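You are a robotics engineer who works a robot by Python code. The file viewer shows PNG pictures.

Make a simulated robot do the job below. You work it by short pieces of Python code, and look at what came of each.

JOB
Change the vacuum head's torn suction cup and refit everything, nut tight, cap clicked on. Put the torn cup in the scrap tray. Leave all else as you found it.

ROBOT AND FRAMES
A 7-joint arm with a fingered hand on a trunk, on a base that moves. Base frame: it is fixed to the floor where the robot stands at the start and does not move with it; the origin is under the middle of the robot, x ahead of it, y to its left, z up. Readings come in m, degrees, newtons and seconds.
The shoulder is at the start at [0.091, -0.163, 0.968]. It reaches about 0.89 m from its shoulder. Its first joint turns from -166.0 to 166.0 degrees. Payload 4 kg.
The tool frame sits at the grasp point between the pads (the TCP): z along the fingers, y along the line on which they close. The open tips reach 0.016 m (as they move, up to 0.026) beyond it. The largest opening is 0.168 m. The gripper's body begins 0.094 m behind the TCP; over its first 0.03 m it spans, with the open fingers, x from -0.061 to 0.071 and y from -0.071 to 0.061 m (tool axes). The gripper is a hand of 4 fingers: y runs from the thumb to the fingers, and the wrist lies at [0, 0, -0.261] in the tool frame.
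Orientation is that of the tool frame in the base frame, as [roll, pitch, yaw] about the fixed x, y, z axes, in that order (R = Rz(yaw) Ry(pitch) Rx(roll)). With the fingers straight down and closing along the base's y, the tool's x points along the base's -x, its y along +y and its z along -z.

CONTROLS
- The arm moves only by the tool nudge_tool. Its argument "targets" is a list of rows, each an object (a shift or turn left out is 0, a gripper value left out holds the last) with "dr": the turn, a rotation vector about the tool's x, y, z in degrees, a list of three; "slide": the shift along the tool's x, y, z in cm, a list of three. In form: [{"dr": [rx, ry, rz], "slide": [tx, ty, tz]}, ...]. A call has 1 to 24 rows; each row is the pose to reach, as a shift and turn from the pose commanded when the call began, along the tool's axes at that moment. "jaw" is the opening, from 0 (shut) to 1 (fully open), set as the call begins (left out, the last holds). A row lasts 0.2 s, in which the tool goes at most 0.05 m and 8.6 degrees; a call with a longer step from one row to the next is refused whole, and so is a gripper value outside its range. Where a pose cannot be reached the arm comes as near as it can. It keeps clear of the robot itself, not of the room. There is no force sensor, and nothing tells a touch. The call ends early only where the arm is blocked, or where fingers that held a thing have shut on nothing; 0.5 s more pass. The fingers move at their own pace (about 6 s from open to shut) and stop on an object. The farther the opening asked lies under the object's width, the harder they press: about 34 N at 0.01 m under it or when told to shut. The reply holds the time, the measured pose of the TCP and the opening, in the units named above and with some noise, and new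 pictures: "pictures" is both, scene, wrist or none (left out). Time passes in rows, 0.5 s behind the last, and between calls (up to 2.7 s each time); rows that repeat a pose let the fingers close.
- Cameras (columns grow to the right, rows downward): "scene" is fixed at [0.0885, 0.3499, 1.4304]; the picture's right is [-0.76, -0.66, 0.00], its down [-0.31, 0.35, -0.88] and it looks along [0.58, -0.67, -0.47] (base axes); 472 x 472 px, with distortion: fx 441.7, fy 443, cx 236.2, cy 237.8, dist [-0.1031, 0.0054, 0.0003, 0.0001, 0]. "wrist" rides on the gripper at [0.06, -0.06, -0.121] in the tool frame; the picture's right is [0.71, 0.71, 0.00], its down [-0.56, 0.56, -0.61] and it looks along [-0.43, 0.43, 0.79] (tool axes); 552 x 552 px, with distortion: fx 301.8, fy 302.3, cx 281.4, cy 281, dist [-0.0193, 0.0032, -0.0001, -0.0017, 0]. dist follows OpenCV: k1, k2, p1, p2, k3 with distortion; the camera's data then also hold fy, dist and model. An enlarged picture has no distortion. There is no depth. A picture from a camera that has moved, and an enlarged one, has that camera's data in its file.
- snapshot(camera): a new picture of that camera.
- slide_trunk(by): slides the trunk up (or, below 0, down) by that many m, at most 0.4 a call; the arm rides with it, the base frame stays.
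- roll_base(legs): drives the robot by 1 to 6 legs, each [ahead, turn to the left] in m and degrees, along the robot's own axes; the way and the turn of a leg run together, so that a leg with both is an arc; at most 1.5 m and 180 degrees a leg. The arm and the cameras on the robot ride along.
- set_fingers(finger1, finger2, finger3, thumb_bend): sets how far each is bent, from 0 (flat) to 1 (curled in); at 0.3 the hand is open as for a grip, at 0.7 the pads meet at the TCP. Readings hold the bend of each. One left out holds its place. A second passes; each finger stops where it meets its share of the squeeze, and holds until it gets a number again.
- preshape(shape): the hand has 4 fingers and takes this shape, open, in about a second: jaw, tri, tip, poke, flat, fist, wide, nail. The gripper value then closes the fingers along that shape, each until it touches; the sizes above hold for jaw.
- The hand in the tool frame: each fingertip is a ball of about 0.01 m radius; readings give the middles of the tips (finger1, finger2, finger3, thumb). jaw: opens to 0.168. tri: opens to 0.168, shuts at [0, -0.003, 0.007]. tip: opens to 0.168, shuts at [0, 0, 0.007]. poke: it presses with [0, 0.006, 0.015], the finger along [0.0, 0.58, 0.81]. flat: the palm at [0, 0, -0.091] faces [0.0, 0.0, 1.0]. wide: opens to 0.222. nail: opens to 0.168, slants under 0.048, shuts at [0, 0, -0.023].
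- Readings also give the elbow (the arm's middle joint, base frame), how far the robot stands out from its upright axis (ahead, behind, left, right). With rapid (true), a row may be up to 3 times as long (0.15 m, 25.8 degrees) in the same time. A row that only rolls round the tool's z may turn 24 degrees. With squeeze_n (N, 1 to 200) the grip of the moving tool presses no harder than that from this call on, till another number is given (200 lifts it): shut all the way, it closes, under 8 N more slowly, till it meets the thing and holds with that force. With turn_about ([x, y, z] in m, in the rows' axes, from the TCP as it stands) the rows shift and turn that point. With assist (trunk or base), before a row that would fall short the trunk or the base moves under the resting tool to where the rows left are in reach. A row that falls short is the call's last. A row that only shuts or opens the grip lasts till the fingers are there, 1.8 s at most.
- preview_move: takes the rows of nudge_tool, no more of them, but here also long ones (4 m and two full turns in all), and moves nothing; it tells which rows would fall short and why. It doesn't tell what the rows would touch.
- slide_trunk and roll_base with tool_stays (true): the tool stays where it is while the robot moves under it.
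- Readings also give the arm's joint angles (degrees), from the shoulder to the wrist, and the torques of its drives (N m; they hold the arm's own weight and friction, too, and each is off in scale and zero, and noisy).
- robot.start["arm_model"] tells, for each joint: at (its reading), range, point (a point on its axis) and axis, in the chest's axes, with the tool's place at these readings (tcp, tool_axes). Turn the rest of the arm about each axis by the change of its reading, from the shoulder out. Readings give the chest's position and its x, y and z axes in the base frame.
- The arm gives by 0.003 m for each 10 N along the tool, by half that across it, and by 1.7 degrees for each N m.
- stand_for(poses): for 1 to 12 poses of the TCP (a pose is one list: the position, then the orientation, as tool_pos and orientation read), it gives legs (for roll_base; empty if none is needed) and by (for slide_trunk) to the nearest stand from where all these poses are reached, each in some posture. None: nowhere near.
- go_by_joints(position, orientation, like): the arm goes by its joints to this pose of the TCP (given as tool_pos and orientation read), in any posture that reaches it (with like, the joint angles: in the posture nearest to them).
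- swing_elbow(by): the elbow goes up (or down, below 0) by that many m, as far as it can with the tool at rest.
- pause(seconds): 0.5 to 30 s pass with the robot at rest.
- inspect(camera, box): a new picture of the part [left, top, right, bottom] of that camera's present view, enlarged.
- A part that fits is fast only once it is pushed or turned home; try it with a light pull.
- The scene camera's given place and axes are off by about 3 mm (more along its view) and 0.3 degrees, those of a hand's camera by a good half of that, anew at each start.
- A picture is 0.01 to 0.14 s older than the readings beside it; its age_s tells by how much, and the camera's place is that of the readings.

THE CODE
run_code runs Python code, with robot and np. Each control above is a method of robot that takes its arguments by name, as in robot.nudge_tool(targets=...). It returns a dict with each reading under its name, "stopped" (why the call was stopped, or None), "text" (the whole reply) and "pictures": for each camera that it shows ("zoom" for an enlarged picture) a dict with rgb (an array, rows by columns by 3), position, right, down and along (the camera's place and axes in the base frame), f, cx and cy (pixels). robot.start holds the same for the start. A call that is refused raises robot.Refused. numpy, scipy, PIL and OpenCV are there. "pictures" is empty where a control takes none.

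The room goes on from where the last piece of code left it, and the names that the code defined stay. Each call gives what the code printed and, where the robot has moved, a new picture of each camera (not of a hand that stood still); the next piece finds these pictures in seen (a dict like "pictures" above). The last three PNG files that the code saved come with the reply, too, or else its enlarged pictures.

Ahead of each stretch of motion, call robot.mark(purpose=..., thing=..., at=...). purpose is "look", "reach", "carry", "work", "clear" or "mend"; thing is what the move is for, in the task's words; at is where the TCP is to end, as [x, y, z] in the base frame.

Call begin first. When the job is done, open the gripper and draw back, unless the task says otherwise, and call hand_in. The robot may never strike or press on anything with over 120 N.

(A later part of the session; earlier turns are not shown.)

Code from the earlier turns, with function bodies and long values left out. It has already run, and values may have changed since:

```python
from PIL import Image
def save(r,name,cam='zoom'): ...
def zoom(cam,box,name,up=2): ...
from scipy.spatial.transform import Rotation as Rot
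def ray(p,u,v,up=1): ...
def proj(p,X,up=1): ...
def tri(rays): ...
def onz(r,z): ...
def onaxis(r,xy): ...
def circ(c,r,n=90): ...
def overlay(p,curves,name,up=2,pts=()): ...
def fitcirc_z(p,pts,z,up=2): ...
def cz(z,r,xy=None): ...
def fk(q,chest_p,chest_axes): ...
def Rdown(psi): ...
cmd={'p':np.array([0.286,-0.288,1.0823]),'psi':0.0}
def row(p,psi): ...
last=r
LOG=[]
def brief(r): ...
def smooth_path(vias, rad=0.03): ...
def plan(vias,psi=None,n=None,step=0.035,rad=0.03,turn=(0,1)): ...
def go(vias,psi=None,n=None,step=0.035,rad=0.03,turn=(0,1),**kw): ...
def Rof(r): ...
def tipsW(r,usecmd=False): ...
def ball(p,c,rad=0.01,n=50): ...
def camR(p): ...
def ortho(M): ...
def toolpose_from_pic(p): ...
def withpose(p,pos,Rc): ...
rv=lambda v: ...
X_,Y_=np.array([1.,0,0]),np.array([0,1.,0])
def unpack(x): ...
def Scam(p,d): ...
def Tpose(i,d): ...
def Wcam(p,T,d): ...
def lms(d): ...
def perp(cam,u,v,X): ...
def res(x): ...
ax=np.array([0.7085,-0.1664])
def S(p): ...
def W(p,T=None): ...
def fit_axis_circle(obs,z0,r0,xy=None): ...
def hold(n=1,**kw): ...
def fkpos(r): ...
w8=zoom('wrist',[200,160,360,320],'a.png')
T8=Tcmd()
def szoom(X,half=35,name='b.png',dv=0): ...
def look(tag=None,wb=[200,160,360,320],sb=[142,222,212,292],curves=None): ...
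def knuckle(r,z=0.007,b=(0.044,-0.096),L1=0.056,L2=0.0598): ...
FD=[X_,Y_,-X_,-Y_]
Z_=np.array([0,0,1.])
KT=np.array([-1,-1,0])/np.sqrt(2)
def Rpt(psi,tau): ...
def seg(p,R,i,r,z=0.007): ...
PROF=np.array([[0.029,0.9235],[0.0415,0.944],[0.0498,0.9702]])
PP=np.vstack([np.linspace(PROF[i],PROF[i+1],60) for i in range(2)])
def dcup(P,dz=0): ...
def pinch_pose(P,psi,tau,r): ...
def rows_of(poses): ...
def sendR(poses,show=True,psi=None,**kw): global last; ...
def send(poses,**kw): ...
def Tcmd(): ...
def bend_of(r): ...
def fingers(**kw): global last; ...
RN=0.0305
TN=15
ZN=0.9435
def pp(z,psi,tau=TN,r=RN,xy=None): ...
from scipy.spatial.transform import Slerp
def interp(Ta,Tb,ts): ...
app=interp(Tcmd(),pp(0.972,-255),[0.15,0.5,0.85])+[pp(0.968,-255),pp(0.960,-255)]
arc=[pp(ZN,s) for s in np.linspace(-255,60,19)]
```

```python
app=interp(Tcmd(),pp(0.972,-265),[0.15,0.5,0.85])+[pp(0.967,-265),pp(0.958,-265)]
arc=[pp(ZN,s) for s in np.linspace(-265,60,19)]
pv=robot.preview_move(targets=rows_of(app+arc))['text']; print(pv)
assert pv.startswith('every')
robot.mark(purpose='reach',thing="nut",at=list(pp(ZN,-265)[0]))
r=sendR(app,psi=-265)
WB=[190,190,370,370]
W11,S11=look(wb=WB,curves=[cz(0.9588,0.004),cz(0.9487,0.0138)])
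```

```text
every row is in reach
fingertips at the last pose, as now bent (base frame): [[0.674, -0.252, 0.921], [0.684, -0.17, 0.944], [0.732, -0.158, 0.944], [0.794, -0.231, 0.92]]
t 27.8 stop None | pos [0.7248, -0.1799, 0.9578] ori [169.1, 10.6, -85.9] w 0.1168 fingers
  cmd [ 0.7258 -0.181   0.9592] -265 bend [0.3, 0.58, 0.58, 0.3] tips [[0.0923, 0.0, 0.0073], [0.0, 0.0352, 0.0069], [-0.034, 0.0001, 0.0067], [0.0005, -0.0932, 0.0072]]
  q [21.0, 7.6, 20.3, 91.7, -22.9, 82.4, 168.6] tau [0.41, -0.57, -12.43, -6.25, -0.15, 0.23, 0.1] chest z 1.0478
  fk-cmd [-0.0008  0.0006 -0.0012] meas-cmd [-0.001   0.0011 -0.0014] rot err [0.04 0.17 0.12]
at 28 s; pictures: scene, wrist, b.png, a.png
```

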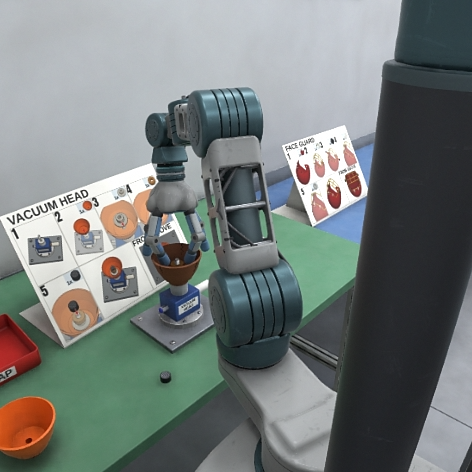

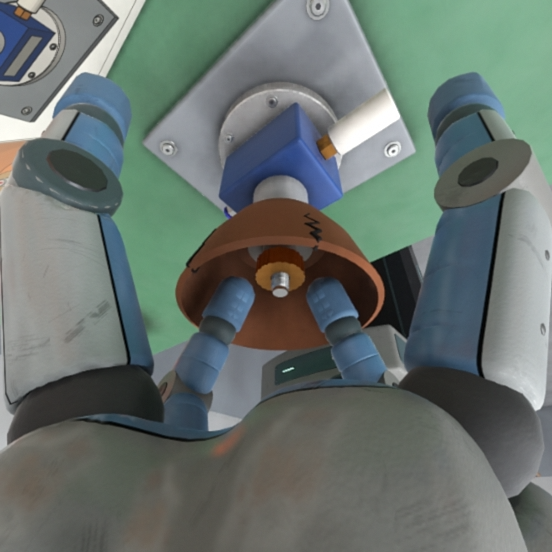

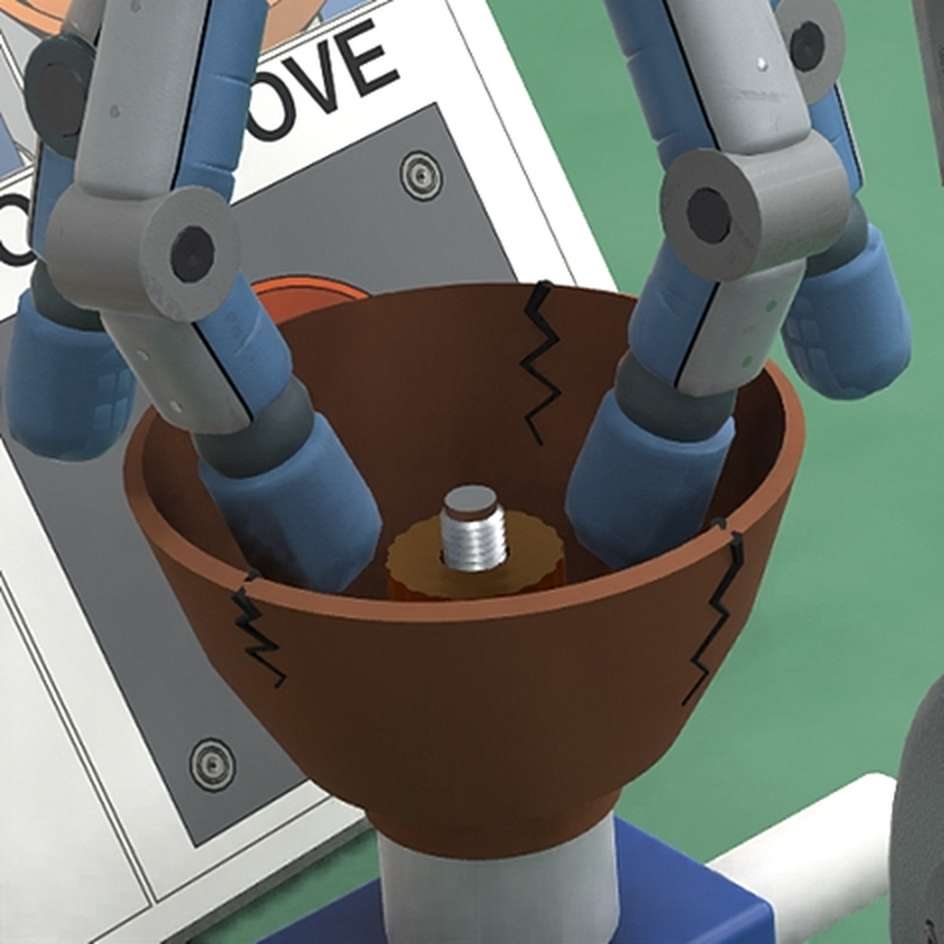

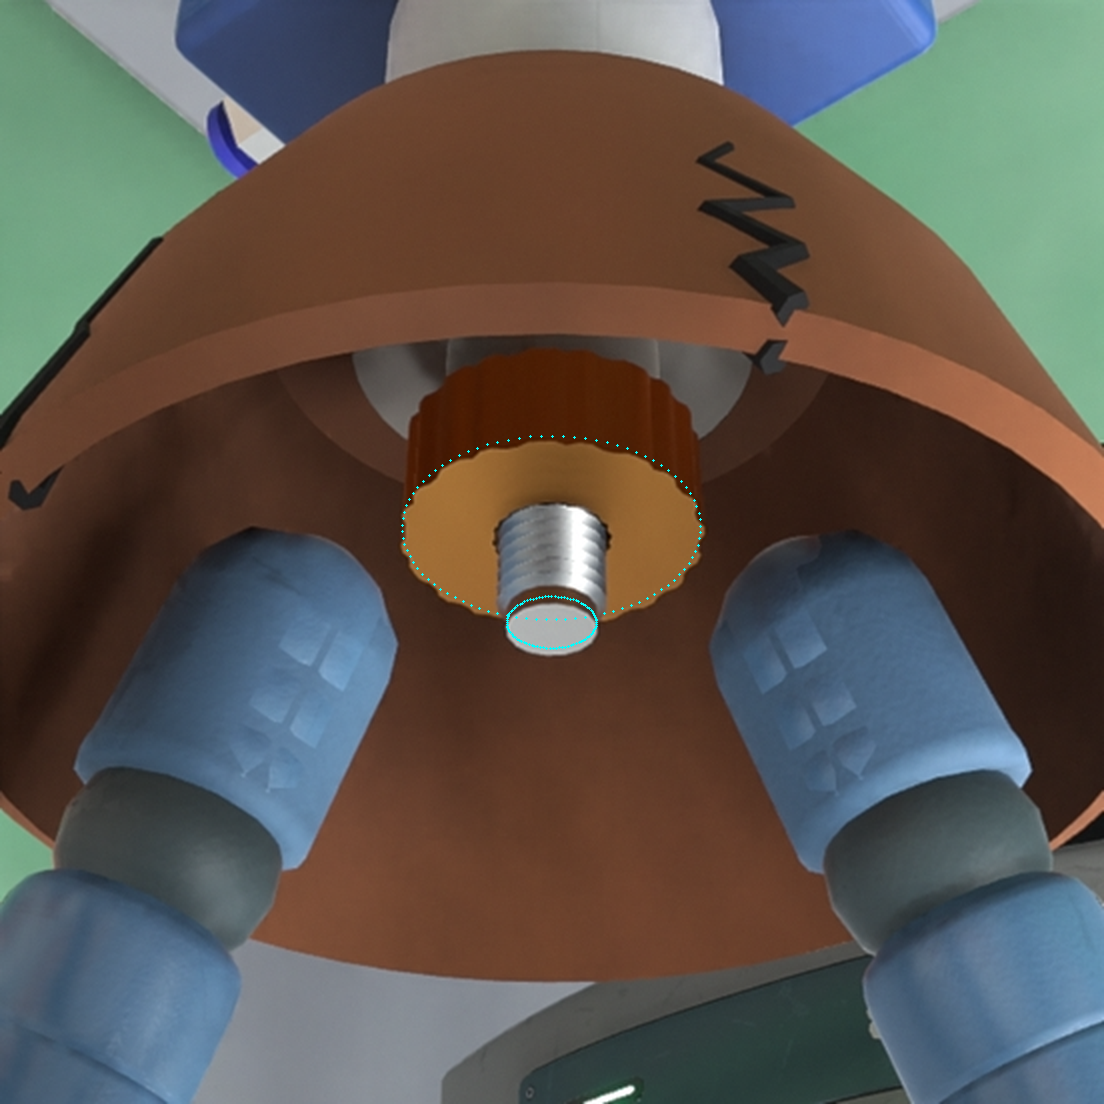

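```python
print('hub r',[np.linalg.norm(onaxis(ray(W11,u,355,2),ax)[:2]-ax) for u in (446,660)])
ZN=0.944
r=sendR([pp(z,-265) for z in (0.952,0.947,ZN)],pictures='none')
if r['joint torques'][2]<-11:
    robot.mark(purpose='work',thing="nut",at=list(cmd['p']))
    r=fingers(finger2=0.635,finger3=0.635); print(fkpos(r)-cmd['p'])
W12,S12=look(wb=WB,curves=[cz(0.9588,0.004),cz(0.9487,0.0138)])
```

```text
hub r [np.float64(0.010542264197153862), np.float64(0.010804888984056142)]
t 28.8 stop None | pos [0.7264, -0.181, 0.9454] ori [169.1, 10.5, -85.9] w 0.1168 fingers
  cmd [ 0.7258 -0.181   0.9452] -265 bend [0.3, 0.58, 0.58, 0.3] tips [[0.0923, 0.0, 0.0073], [0.0, 0.0352, 0.0069], [-0.034, 0.0001, 0.0067], [0.0005, -0.0932, 0.0072]]
  q [18.8, 9.7, 20.8, 93.7, -17.2, 80.0, 163.0] tau [-0.26, 0.26, -11.82, -6.7, -0.21, 0.44, 0.15] chest z 1.0478
  fk-cmd [-0.     -0.0001 -0.0013] meas-cmd [ 0.0006 -0.      0.0002] rot err [-0.06  0.16  0.12]
t 29.7 stop None | pos [0.7261, -0.1801, 0.9461] ori [169.0, 10.8, -85.9] w 0.1168 fingers
  cmd [ 0.7258 -0.181   0.9452] -265 bend [0.3, 0.61, 0.61, 0.3] tips [[0.0923, 0.0, 0.0073], [-0.0004, 0.0271, 0.0087], [-0.0275, 0.0003, 0.0089], [0.0005, -0.0932, 0.0072]]
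  q [18.7, 9.8, 20.8, 93.5, -17.7, 80.4, 163.3] tau [0.16, 0.39, -10.89, -6.8, 0.04, -0.43, 0.13] chest z 1.0478
[-0.0006  0.0012  0.0002]
at 30 s; pictures: scene, wrist, b.png, a.png
```

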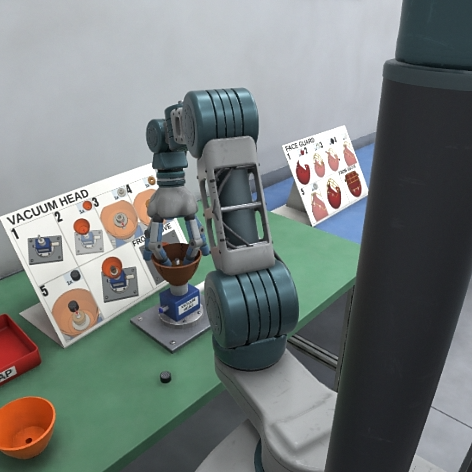

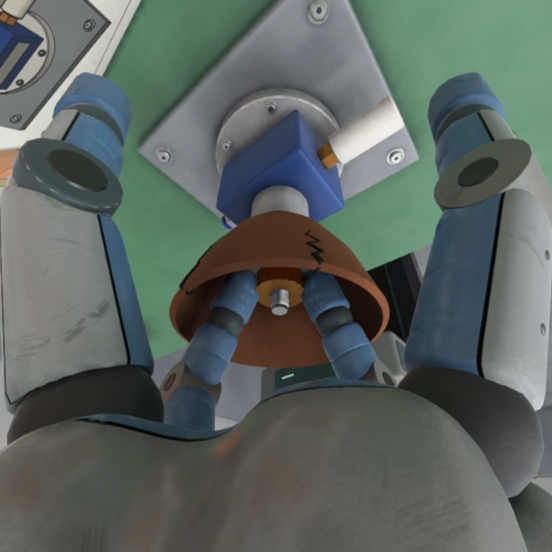

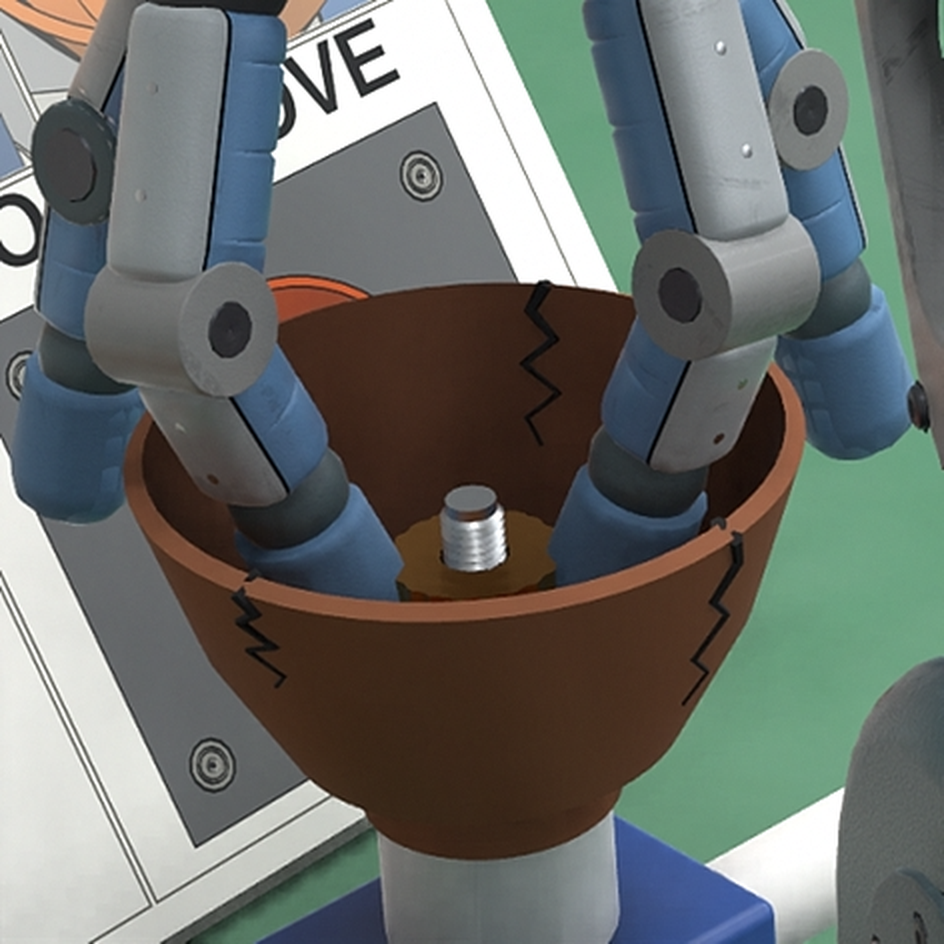

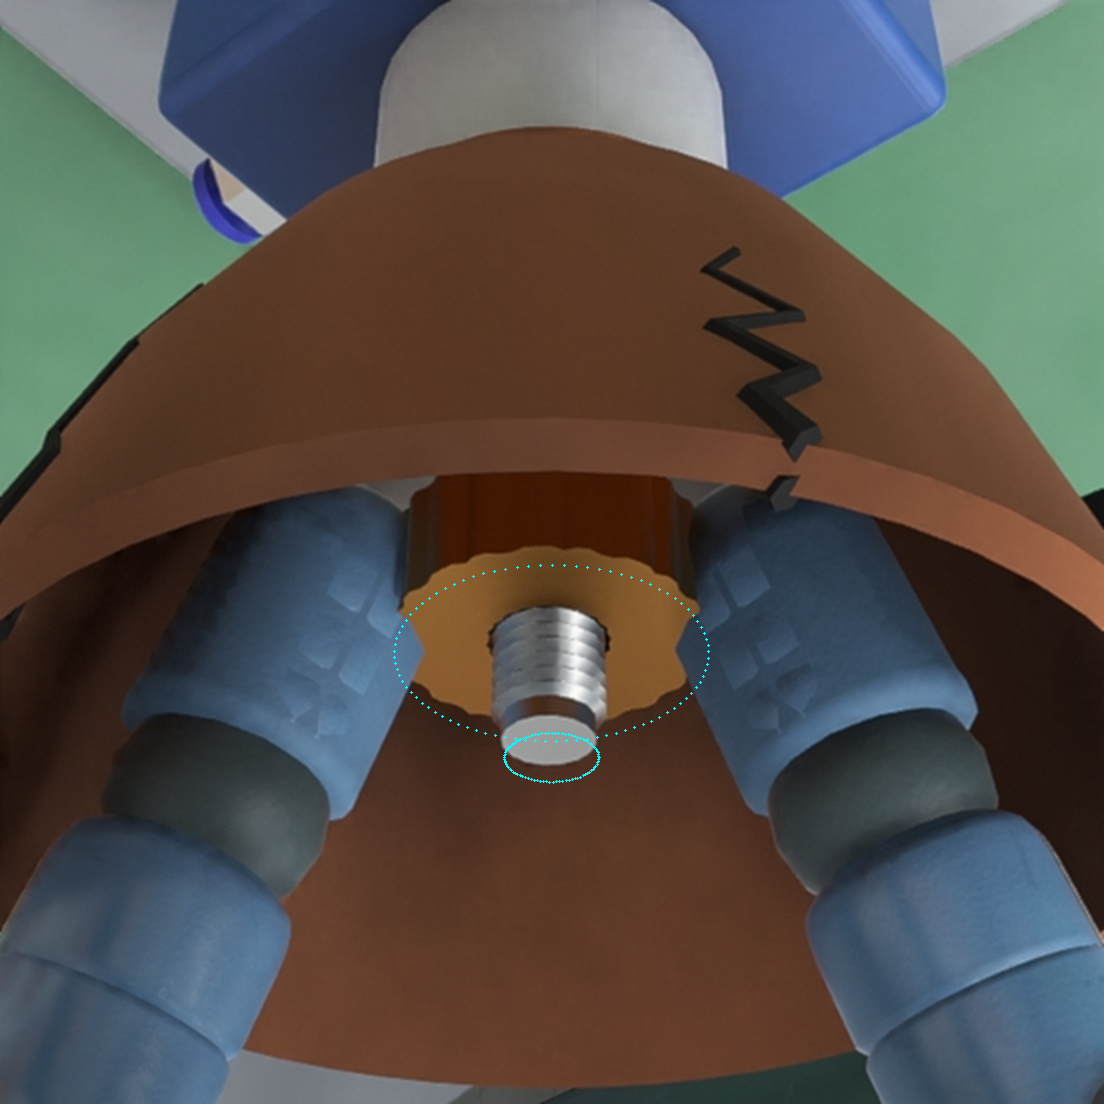

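```python
RG=0.0288; zg=0.945
def turn(psi1,dz,step=8.4,**kw):
    global zg
    p0=cmd['psi']; n=int(np.ceil(abs(psi1-p0)/step)); ss=np.linspace(p0,psi1,n+1)[1:]; zs_=np.linspace(zg,zg+dz,n+1)[1:]
    k=int(np.ceil(n/24)); m=int(np.ceil(n/k))
    for i in range(0,n,m):
        r=sendR([pp(z,s,TN,RG) for z,s in zip(zs_[i:i+m],ss[i:i+m])],psi=float(ss[i:i+m][-1]),pictures='none',**kw); zg=float(zs_[i:i+m][-1])
        if r['stopped']: break
    return r
NB=[235,245,325,335]
n0=W(zoom('wrist',NB,'c.png'),Tcmd())
robot.mark(purpose='work',thing="nut",at=list(pp(zg,-184,TN,RG)[0]))
r=turn(-184,0.0004)
W13,S13=look(wb=NB)
```

```text
t 32.1 stop None | pos [0.724, -0.1505, 0.9472] ori [169.0, 10.5, -5.0] w 0.1168 fingers
  cmd [ 0.7247 -0.1523  0.9469] -184.0 bend [0.3, 0.6, 0.62, 0.3] tips [[0.0945, 0.0002, 0.0069], [0.0001, 0.0293, 0.0098], [-0.0263, 0.0006, 0.008], [0.0005, -0.0932, 0.0072]]
  q [32.7, -36.3, 17.3, 99.0, 33.1, 73.1, 66.6] tau [0.62, 0.23, -10.83, -5.93, 0.49, -0.31, 0.03] chest z 1.0478
  fk-cmd [-0.0004  0.0006 -0.0003] meas-cmd [-0.0007  0.0018  0.0003] rot err [-0.27 -0.02  0.04]
at 32 s; pictures: scene, wrist, c.png, a.png, b.png
```

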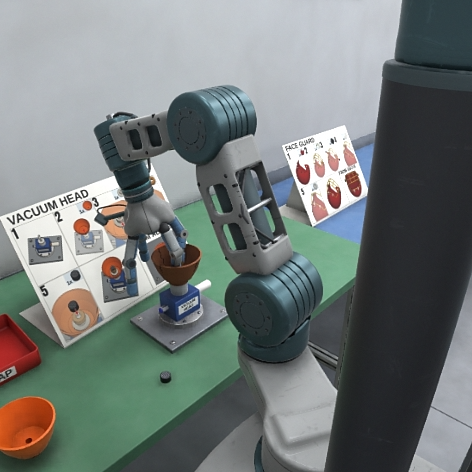

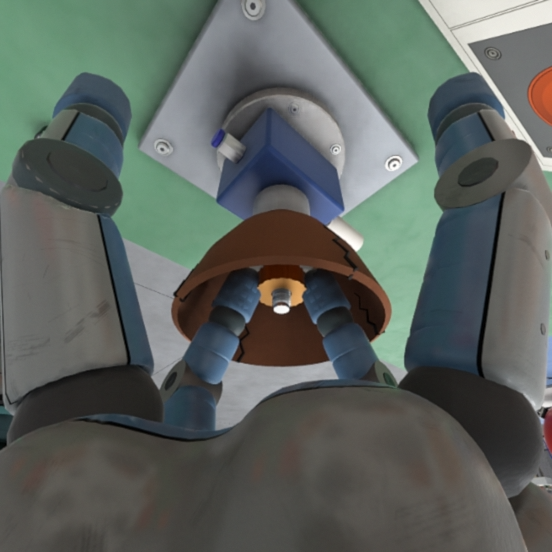

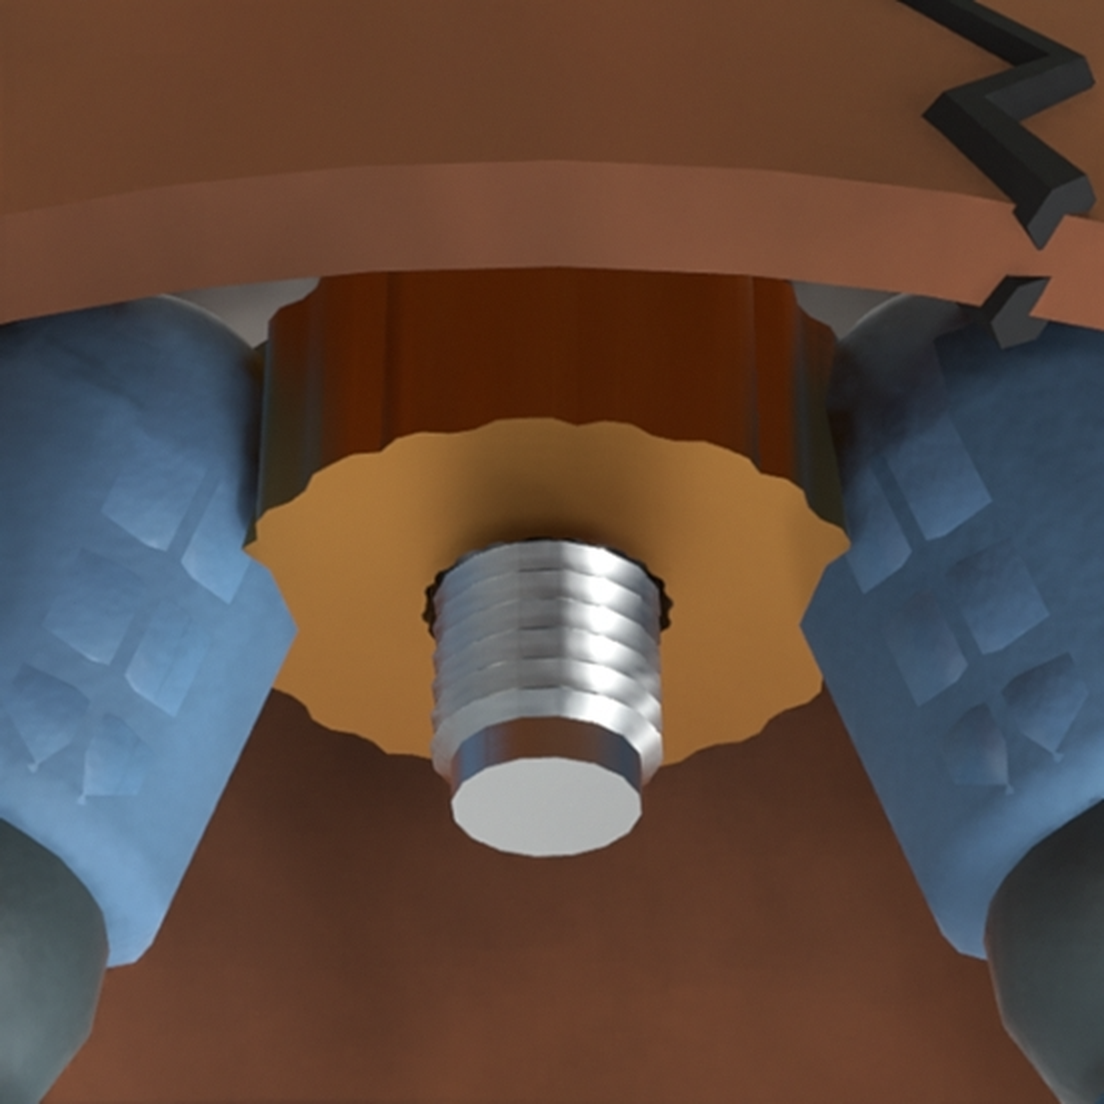

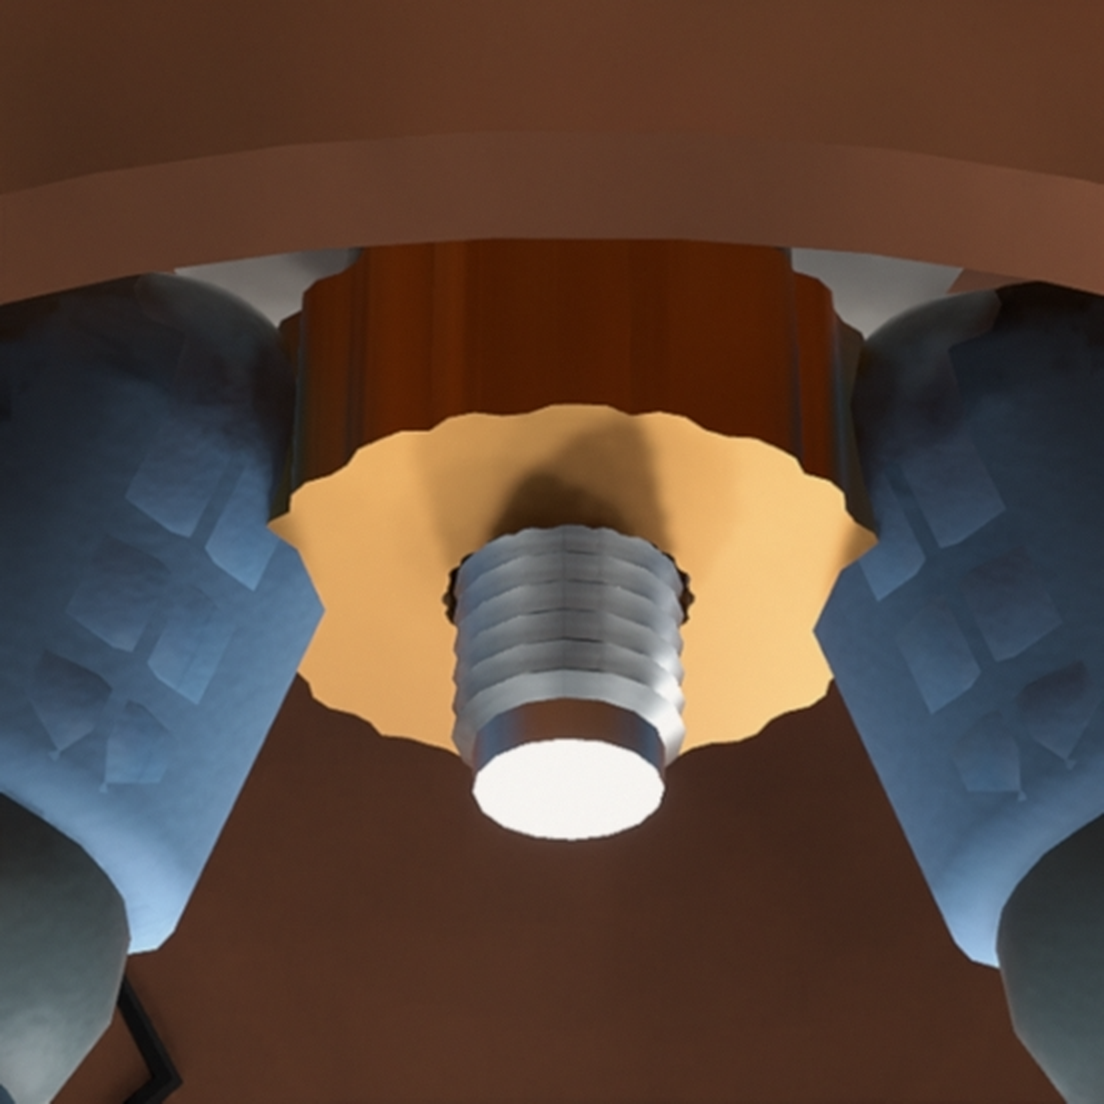

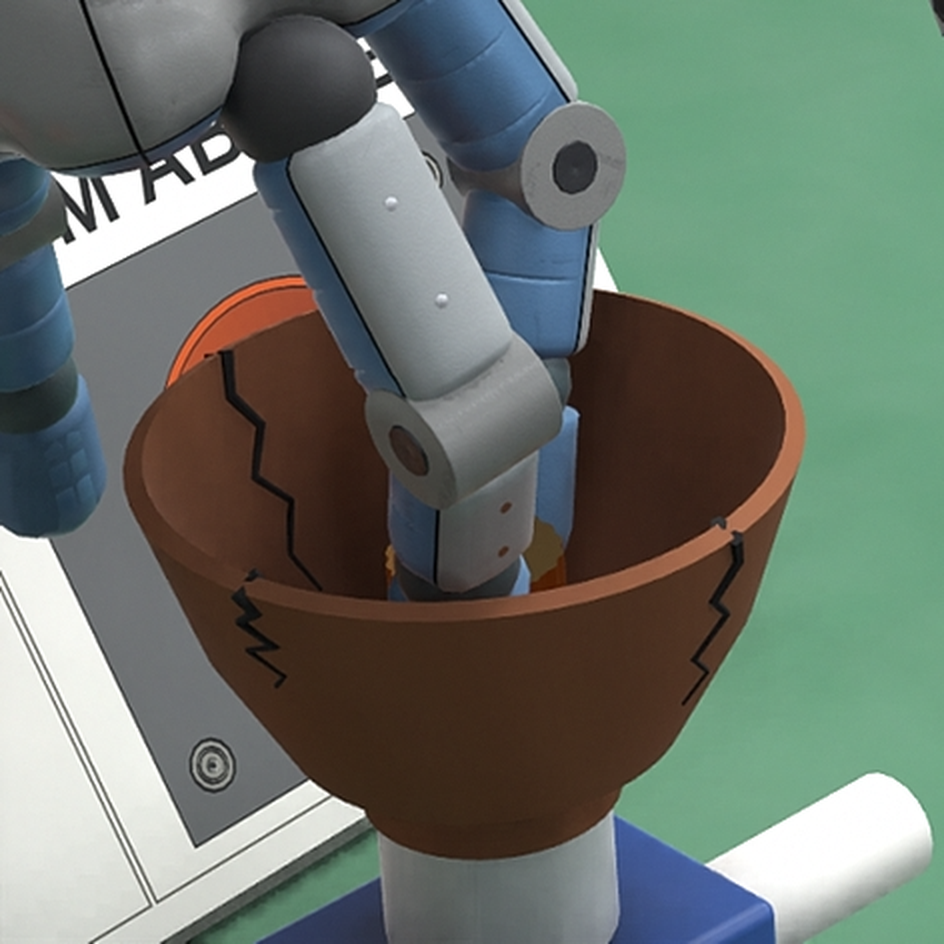

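```python
from scipy.ndimage import map_coordinates
def shifted(cam,u,v,X):
    # translate camera so that pixel (u,v) (2x) hits X
    o,d=ray(cam,u,v,2); e=(X-o)-d*((X-o)@d); c=dict(cam); c['position']=o+e; return c
def sample(cam,P):
    uv=proj(cam,P); im=np.asarray(cam['rgb'],float)
    return np.stack([map_coordinates(im[...,k],[uv[:,1],uv[:,0]],order=1) for k in range(3)],-1)
def topview(cam,z,half=0.017,n=540,xy=None):
    xy=ax if xy is None else xy
    g=np.linspace(-half,half,n); Xg,Yg=np.meshgrid(g,-g)
    return sample(cam,np.c_[xy[0]+Xg.ravel(),xy[1]+Yg.ravel(),np.full(n*n,z)]).reshape(n,n,3)
ST=np.r_[ax,0.9588]
c0=shifted(n0,546,805,ST); c1=shifted(W13,569,788,ST); c8=shifted(W(w8,T8),552,520,ST)
Image.fromarray(np.hstack([topview(c,0.9487) for c in (c8,c0,c1)]).astype('uint8')).save('a.png')
def knurl(cam,z,span=50):
    az=np.arctan2(*(cam['position'][:2]-ax)[::-1]); th=az+np.radians(np.linspace(-span,span,201)); rr=np.linspace(0.012,0.0155,120)
    P=np.array([[ax[0]+r_*np.cos(t),ax[1]+r_*np.sin(t),z] for t in th for r_ in rr]); I=sample(cam,P).reshape(len(th),len(rr),3)[...,1]
    g=np.abs(np.gradient(I,axis=1))**3; e=(g*rr).sum(1)/g.sum(1); e0=e-np.polyval(np.polyfit(th-az,e,2),th-az)
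    out=[(abs((e0*np.exp(-1j*N*th)).mean()),N,np.degrees(-np.angle((e0*np.exp(-1j*N*th)).mean())/N)) for N in range(14,30)]
    return round(e.mean(),5),[(round(a*1e3,3),N,round(ph,1)) for a,N,ph in sorted(out)[::-1][:3]]
for c in (c8,c0,c1): print(knurl(c,0.9487))
```

```text
(np.float64(0.01384), [(np.float64(0.119), 20, np.float64(-4.6)), (np.float64(0.104), 21, np.float64(-6.7)), (np.float64(0.103), 19, np.float64(-2.4))])
(np.float64(0.01364), [(np.float64(0.108), 20, np.float64(0.5)), (np.float64(0.1), 19, np.float64(2.6)), (np.float64(0.09), 21, np.float64(-1.4))])
(np.float64(0.01336), [(np.float64(0.115), 19, np.float64(2.3)), (np.float64(0.101), 18, np.float64(0.2)), (np.float64(0.1), 20, np.float64(4.3))])
at 32 s; pictures: a.png
```

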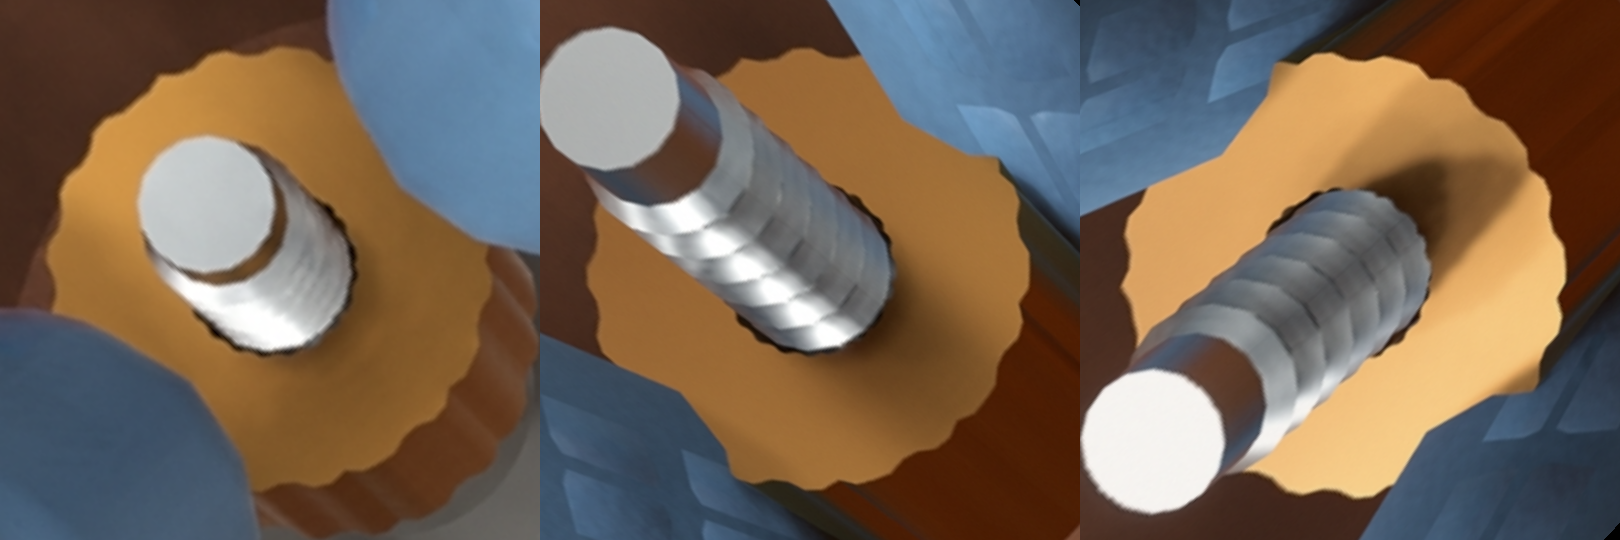

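```python
robot.mark(purpose='work',thing="nut",at=list(pp(zg+0.0014,55,TN,RG)[0]))
print(robot.preview_move(targets=rows_of([pp(zg,s,TN,RG) for s in np.linspace(-175,55,20)]))['text'])
r=turn(55,0.0014)
W14,S14=look(wb=NB)
```

```text
every row is in reach
fingertips at the last pose, as now bent (base frame): [[0.658, -0.26, 0.922], [0.689, -0.169, 0.943], [0.728, -0.165, 0.943], [0.788, -0.237, 0.923]]
t 35.4 stop None | pos [0.6877, -0.1616, 0.9479] ori [169.0, 10.5, 118.4] w 0.1168 fingers
  cmd [ 0.6878 -0.1607  0.9476] -60.4 bend [0.3, 0.6, 0.62, 0.3] tips [[0.0945, 0.0002, 0.0069], [-0.0006, 0.0293, 0.0107], [-0.0269, 0.0001, 0.0091], [0.0005, -0.0932, 0.0072]]
  q [56.8, -57.4, -6.5, 126.8, 5.6, 44.9, -33.4] tau [-0.76, -0.44, -7.04, -7.18, -0.49, -0.48, 0.02] chest z 1.0473
  fk-cmd [ 0.0001 -0.0007 -0.0006] meas-cmd [-0.0001 -0.0009  0.0003] rot err [ 0.17 -0.21 -0.18]
t 38.7 stop None | pos [0.7135, -0.1868, 0.9485] ori [169.0, 10.6, -125.8] w 0.1168 fingers
  cmd [ 0.7122 -0.1876  0.9483] 55.0 bend [0.3, 0.6, 0.61, 0.3] tips [[0.0945, 0.0002, 0.0069], [-0.0007, 0.0288, 0.0094], [-0.0269, 0.0001, 0.0091], [0.0005, -0.0932, 0.0072]]
  q [64.5, -42.5, 25.2, 87.3, -42.5, 70.9, -127.2] tau [0.17, 0.4, -12.53, -5.6, -0.37, 0.27, 0.1] chest z 1.0465
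  fk-cmd [-0.0004  0.0004 -0.0005] meas-cmd [0.0013 0.0008 0.0002] rot err [0.2  0.18 0.24]
at 39 s; pictures: scene, wrist, a.png, b.png
```

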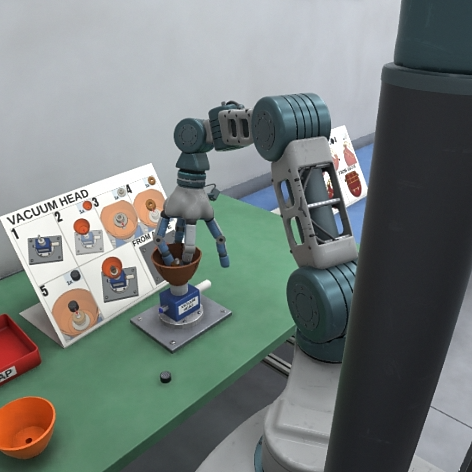

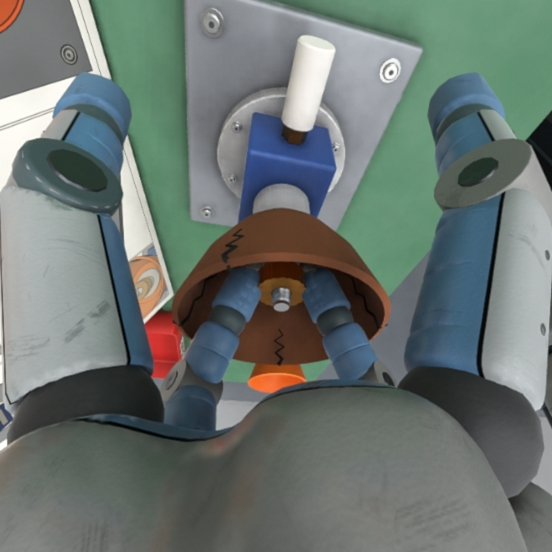

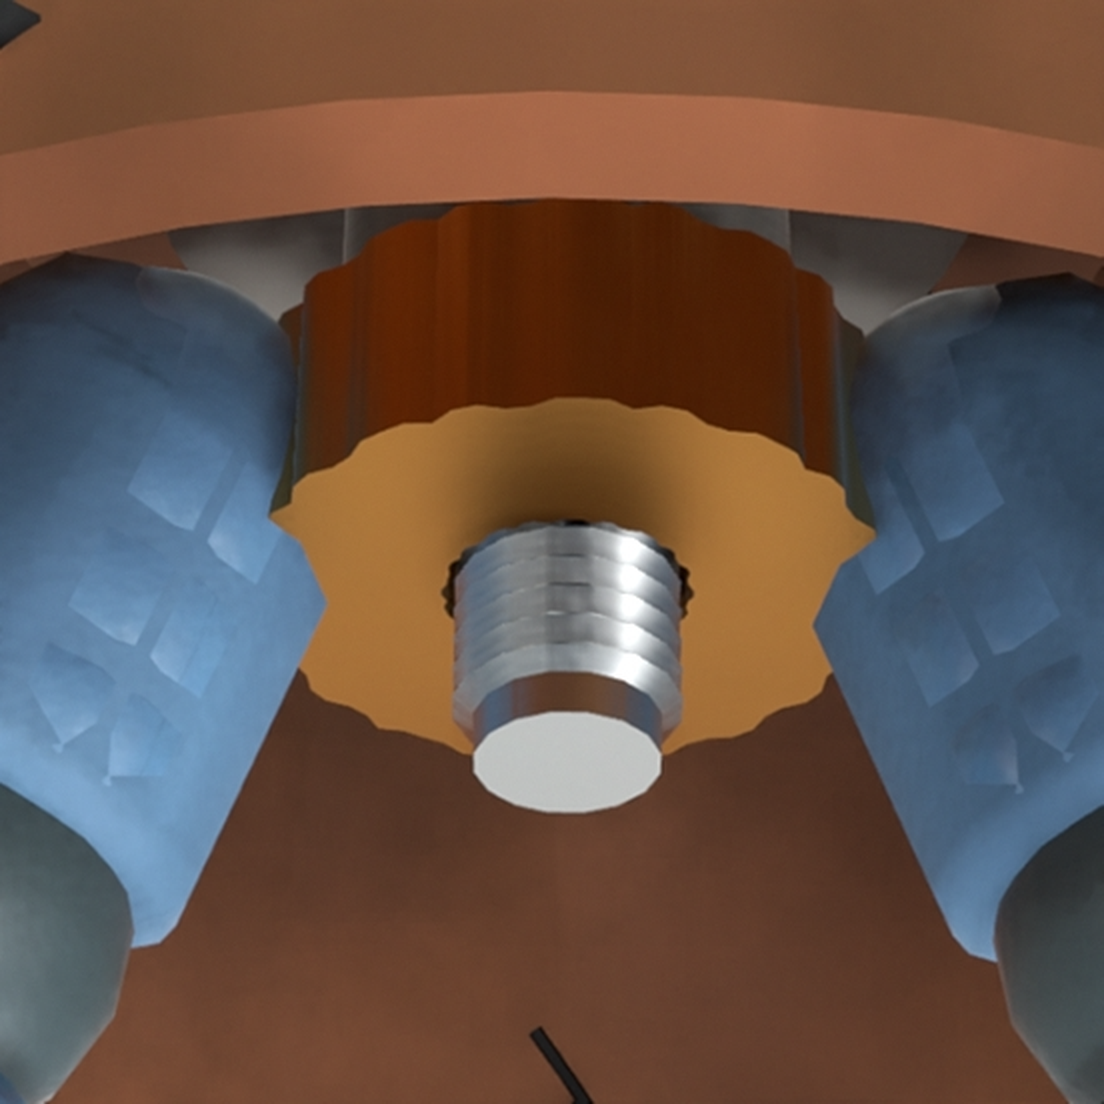

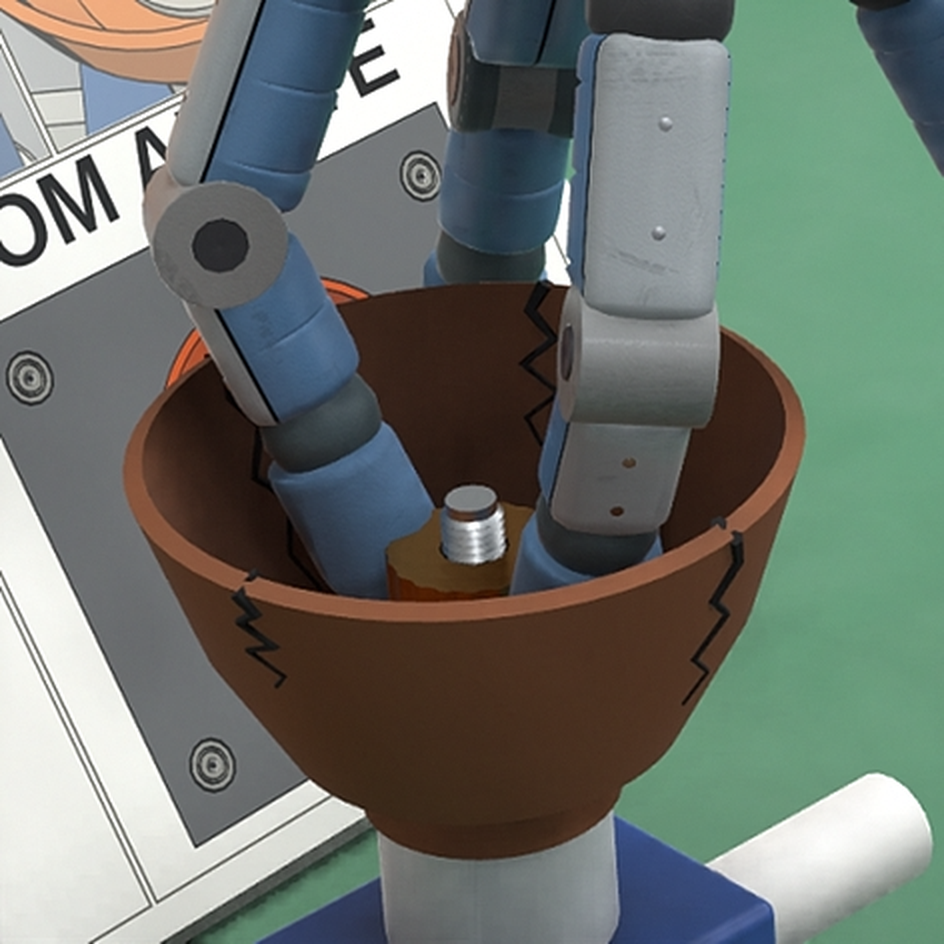

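```python
print(robot.preview_move(targets=rows_of([pp(zg,s,TN,RG) for s in np.linspace(60,100,5)]))['text'])
robot.mark(purpose='work',thing="nut",at=list(pp(zg+0.002,88,TN,RG)[0]))
r=turn(88,0.002)
W15,S15=look(wb=NB)
```

```text
every row is in reach
fingertips at the last pose, as now bent (base frame): [[0.74, -0.269, 0.924], [0.697, -0.183, 0.944], [0.721, -0.152, 0.944], [0.815, -0.16, 0.924]]
t 39.8 stop None | pos [0.7242, -0.181, 0.9478] ori [169.1, 10.7, -92.9] w 0.1168 fingers
  cmd [ 0.7232 -0.1821  0.9503] 88.0 bend [0.3, 0.6, 0.61, 0.3] tips [[0.0945, 0.0002, 0.0069], [-0.0001, 0.0284, 0.0104], [-0.0269, 0.0001, 0.0091], [0.0005, -0.0932, 0.0072]]
  q [57.6, -37.1, 33.3, 75.0, -55.3, 81.8, -144.4] tau [1.49, 0.68, -15.12, -6.68, -0.52, 1.1, -0.02] chest z 1.0465
  fk-cmd [-0.0006  0.0007 -0.002 ] meas-cmd [ 0.001   0.0011 -0.0025] rot err [0.16 0.16 0.12]
at 40 s; pictures: scene, wrist, a.png, b.png
```

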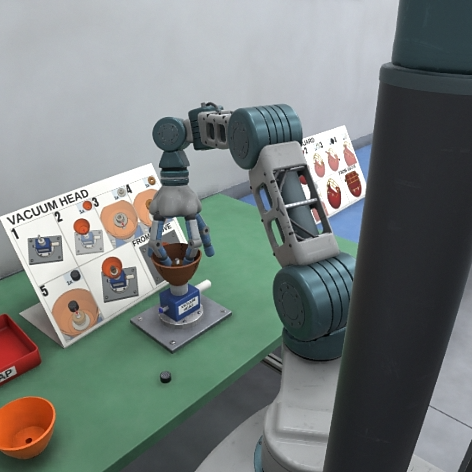

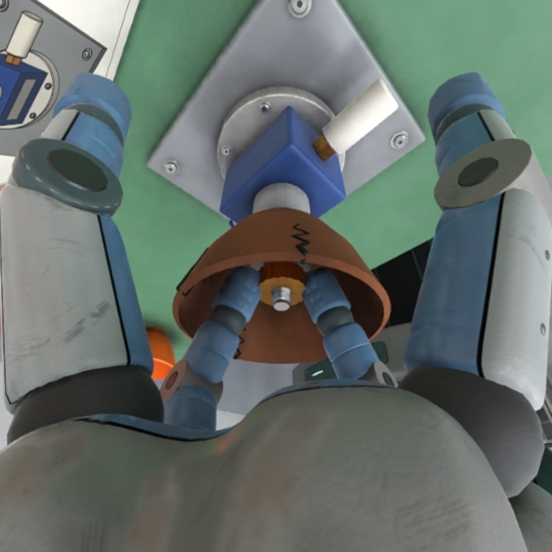

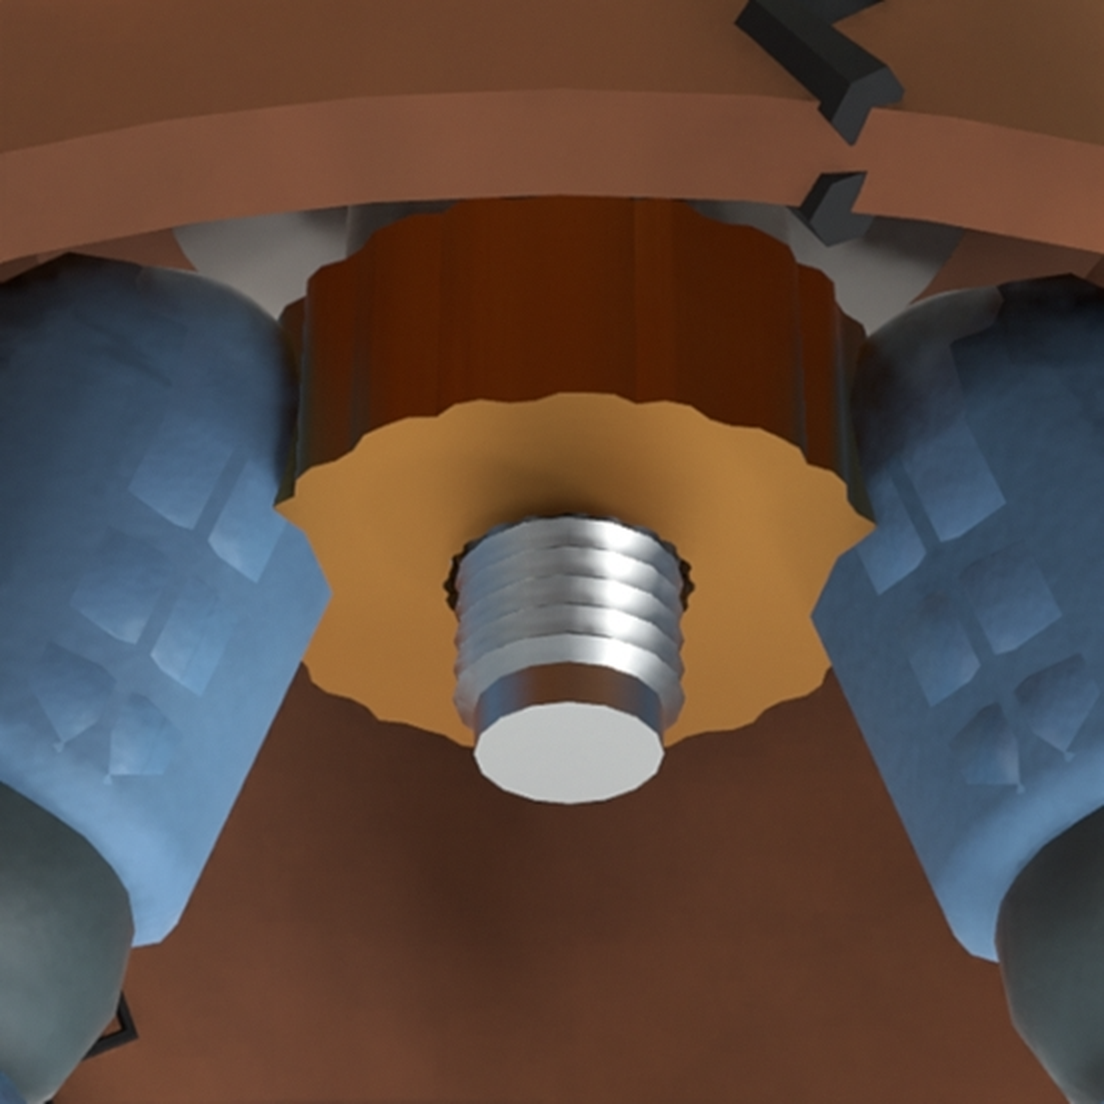

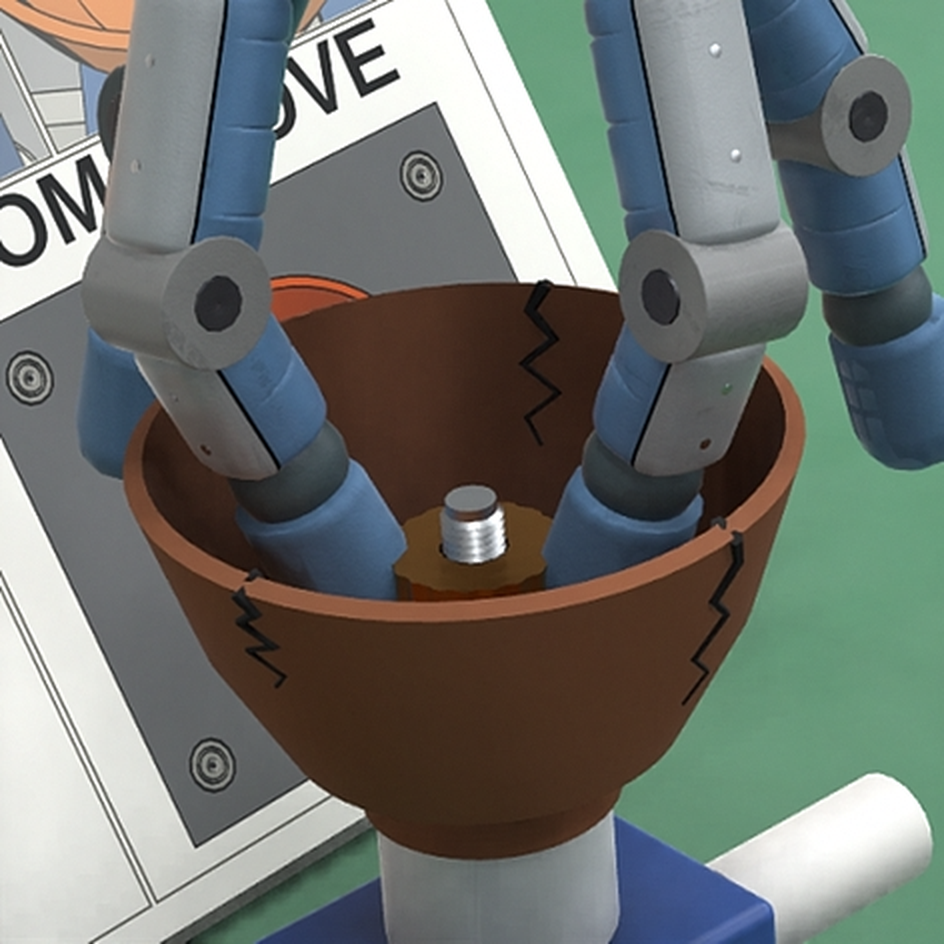

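```python
def rewind(z_grip,psi=-265,b_open=0.572):
    global zg
    fingers(finger2=b_open,finger3=b_open)
    p0=cmd['psi']; n=int(np.ceil(abs(psi-p0)/8.5)); ss=np.linspace(p0,psi,n+1)[1:]
    w=np.clip((np.arange(1,n+1)-(n-4))/4,0,1)
    poses=[pp(zg*(1-k)+z_grip*k,s,TN,RG+(RN-RG)*min(1,(i+1)/4)) for i,(s,k) in enumerate(zip(ss,w))]
    k=int(np.ceil(n/24)); m=int(np.ceil(n/k))
    for i in range(0,n,m):
        r=sendR(poses[i:i+m],psi=float(ss[i:i+m][-1]),pictures='none')
        assert not r['stopped']
    zg=z_grip+0.001
    return r
print(robot.preview_move(targets=rows_of([pp(zg,s,TN,RG) for s in np.linspace(80,-265,24)]))['text'])
robot.mark(purpose='reach',thing="nut",at=list(pp(0.9454,-265)[0]))
r=rewind(0.9454)
W16,S16=look(wb=WB,curves=[cz(0.9588,0.004),cz(0.9501,0.0138)])
```

```text
every row is in reach
fingertips at the last pose, as now bent (base frame): [[0.731, -0.271, 0.926], [0.695, -0.181, 0.946], [0.722, -0.153, 0.946], [0.815, -0.169, 0.926]]
t 40.9 stop None | pos [0.723, -0.1816, 0.95] ori [169.1, 10.7, -93.0] w 0.1168 fingers
  cmd [ 0.7232 -0.1821  0.9503] 88.0 bend [0.3, 0.57, 0.57, 0.3] tips [[0.0945, 0.0002, 0.0069], [0.0001, 0.0361, 0.0062], [-0.0372, 0.0, 0.0074], [0.0005, -0.0932, 0.0072]]
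  q [57.3, -36.7, 33.1, 75.2, -55.5, 81.8, -144.2] tau [0.01, -0.21, -14.3, -6.48, -0.32, 0.03, 0.14] chest z 1.0465
t 45.6 stop None | pos [0.692, -0.1495, 0.9495] ori [169.5, 10.4, 90.4] w 0.1168 fingers
  cmd [ 0.6921 -0.1508  0.95  ] -88.5 bend [0.3, 0.57, 0.57, 0.3] tips [[0.0945, 0.0002, 0.0069], [0.0007, 0.0368, 0.0078], [-0.0372, 0.0, 0.0074], [0.0005, -0.0932, 0.0072]]
  q [48.1, -57.0, -5.6, 125.7, 18.1, 49.4, -7.4] tau [-0.28, 0.24, -6.97, -7.36, 0.41, -0.31, 0.09] chest z 1.047
  fk-cmd [-0.0019  0.0009 -0.0014] meas-cmd [-0.0001  0.0013 -0.0005] rot err [ 0.14  0.23 -0.15]
t 50.2 stop None | pos [0.7262, -0.1812, 0.9475] ori [169.3, 10.5, -86.1] w 0.1168 fingers
  cmd [ 0.7258 -0.181   0.9466] -265.0 bend [0.3, 0.57, 0.57, 0.3] tips [[0.0945, 0.0002, 0.0069], [0.0007, 0.0368, 0.0078], [-0.0372, 0.0, 0.0074], [0.0005, -0.0932, 0.0072]]
  q [16.5, 12.8, 20.4, 93.5, -16.6, 80.3, 161.9] tau [-0.22, -0.42, -12.32, -6.28, -0.07, 0.38, 0.15] chest z 1.0471
  fk-cmd [-0.0004  0.0009 -0.0003] meas-cmd [ 0.0004 -0.0002  0.0009] rot err [-0.04 -0.03 -0.11]
at 50 s; pictures: scene, wrist, b.png, a.png
```

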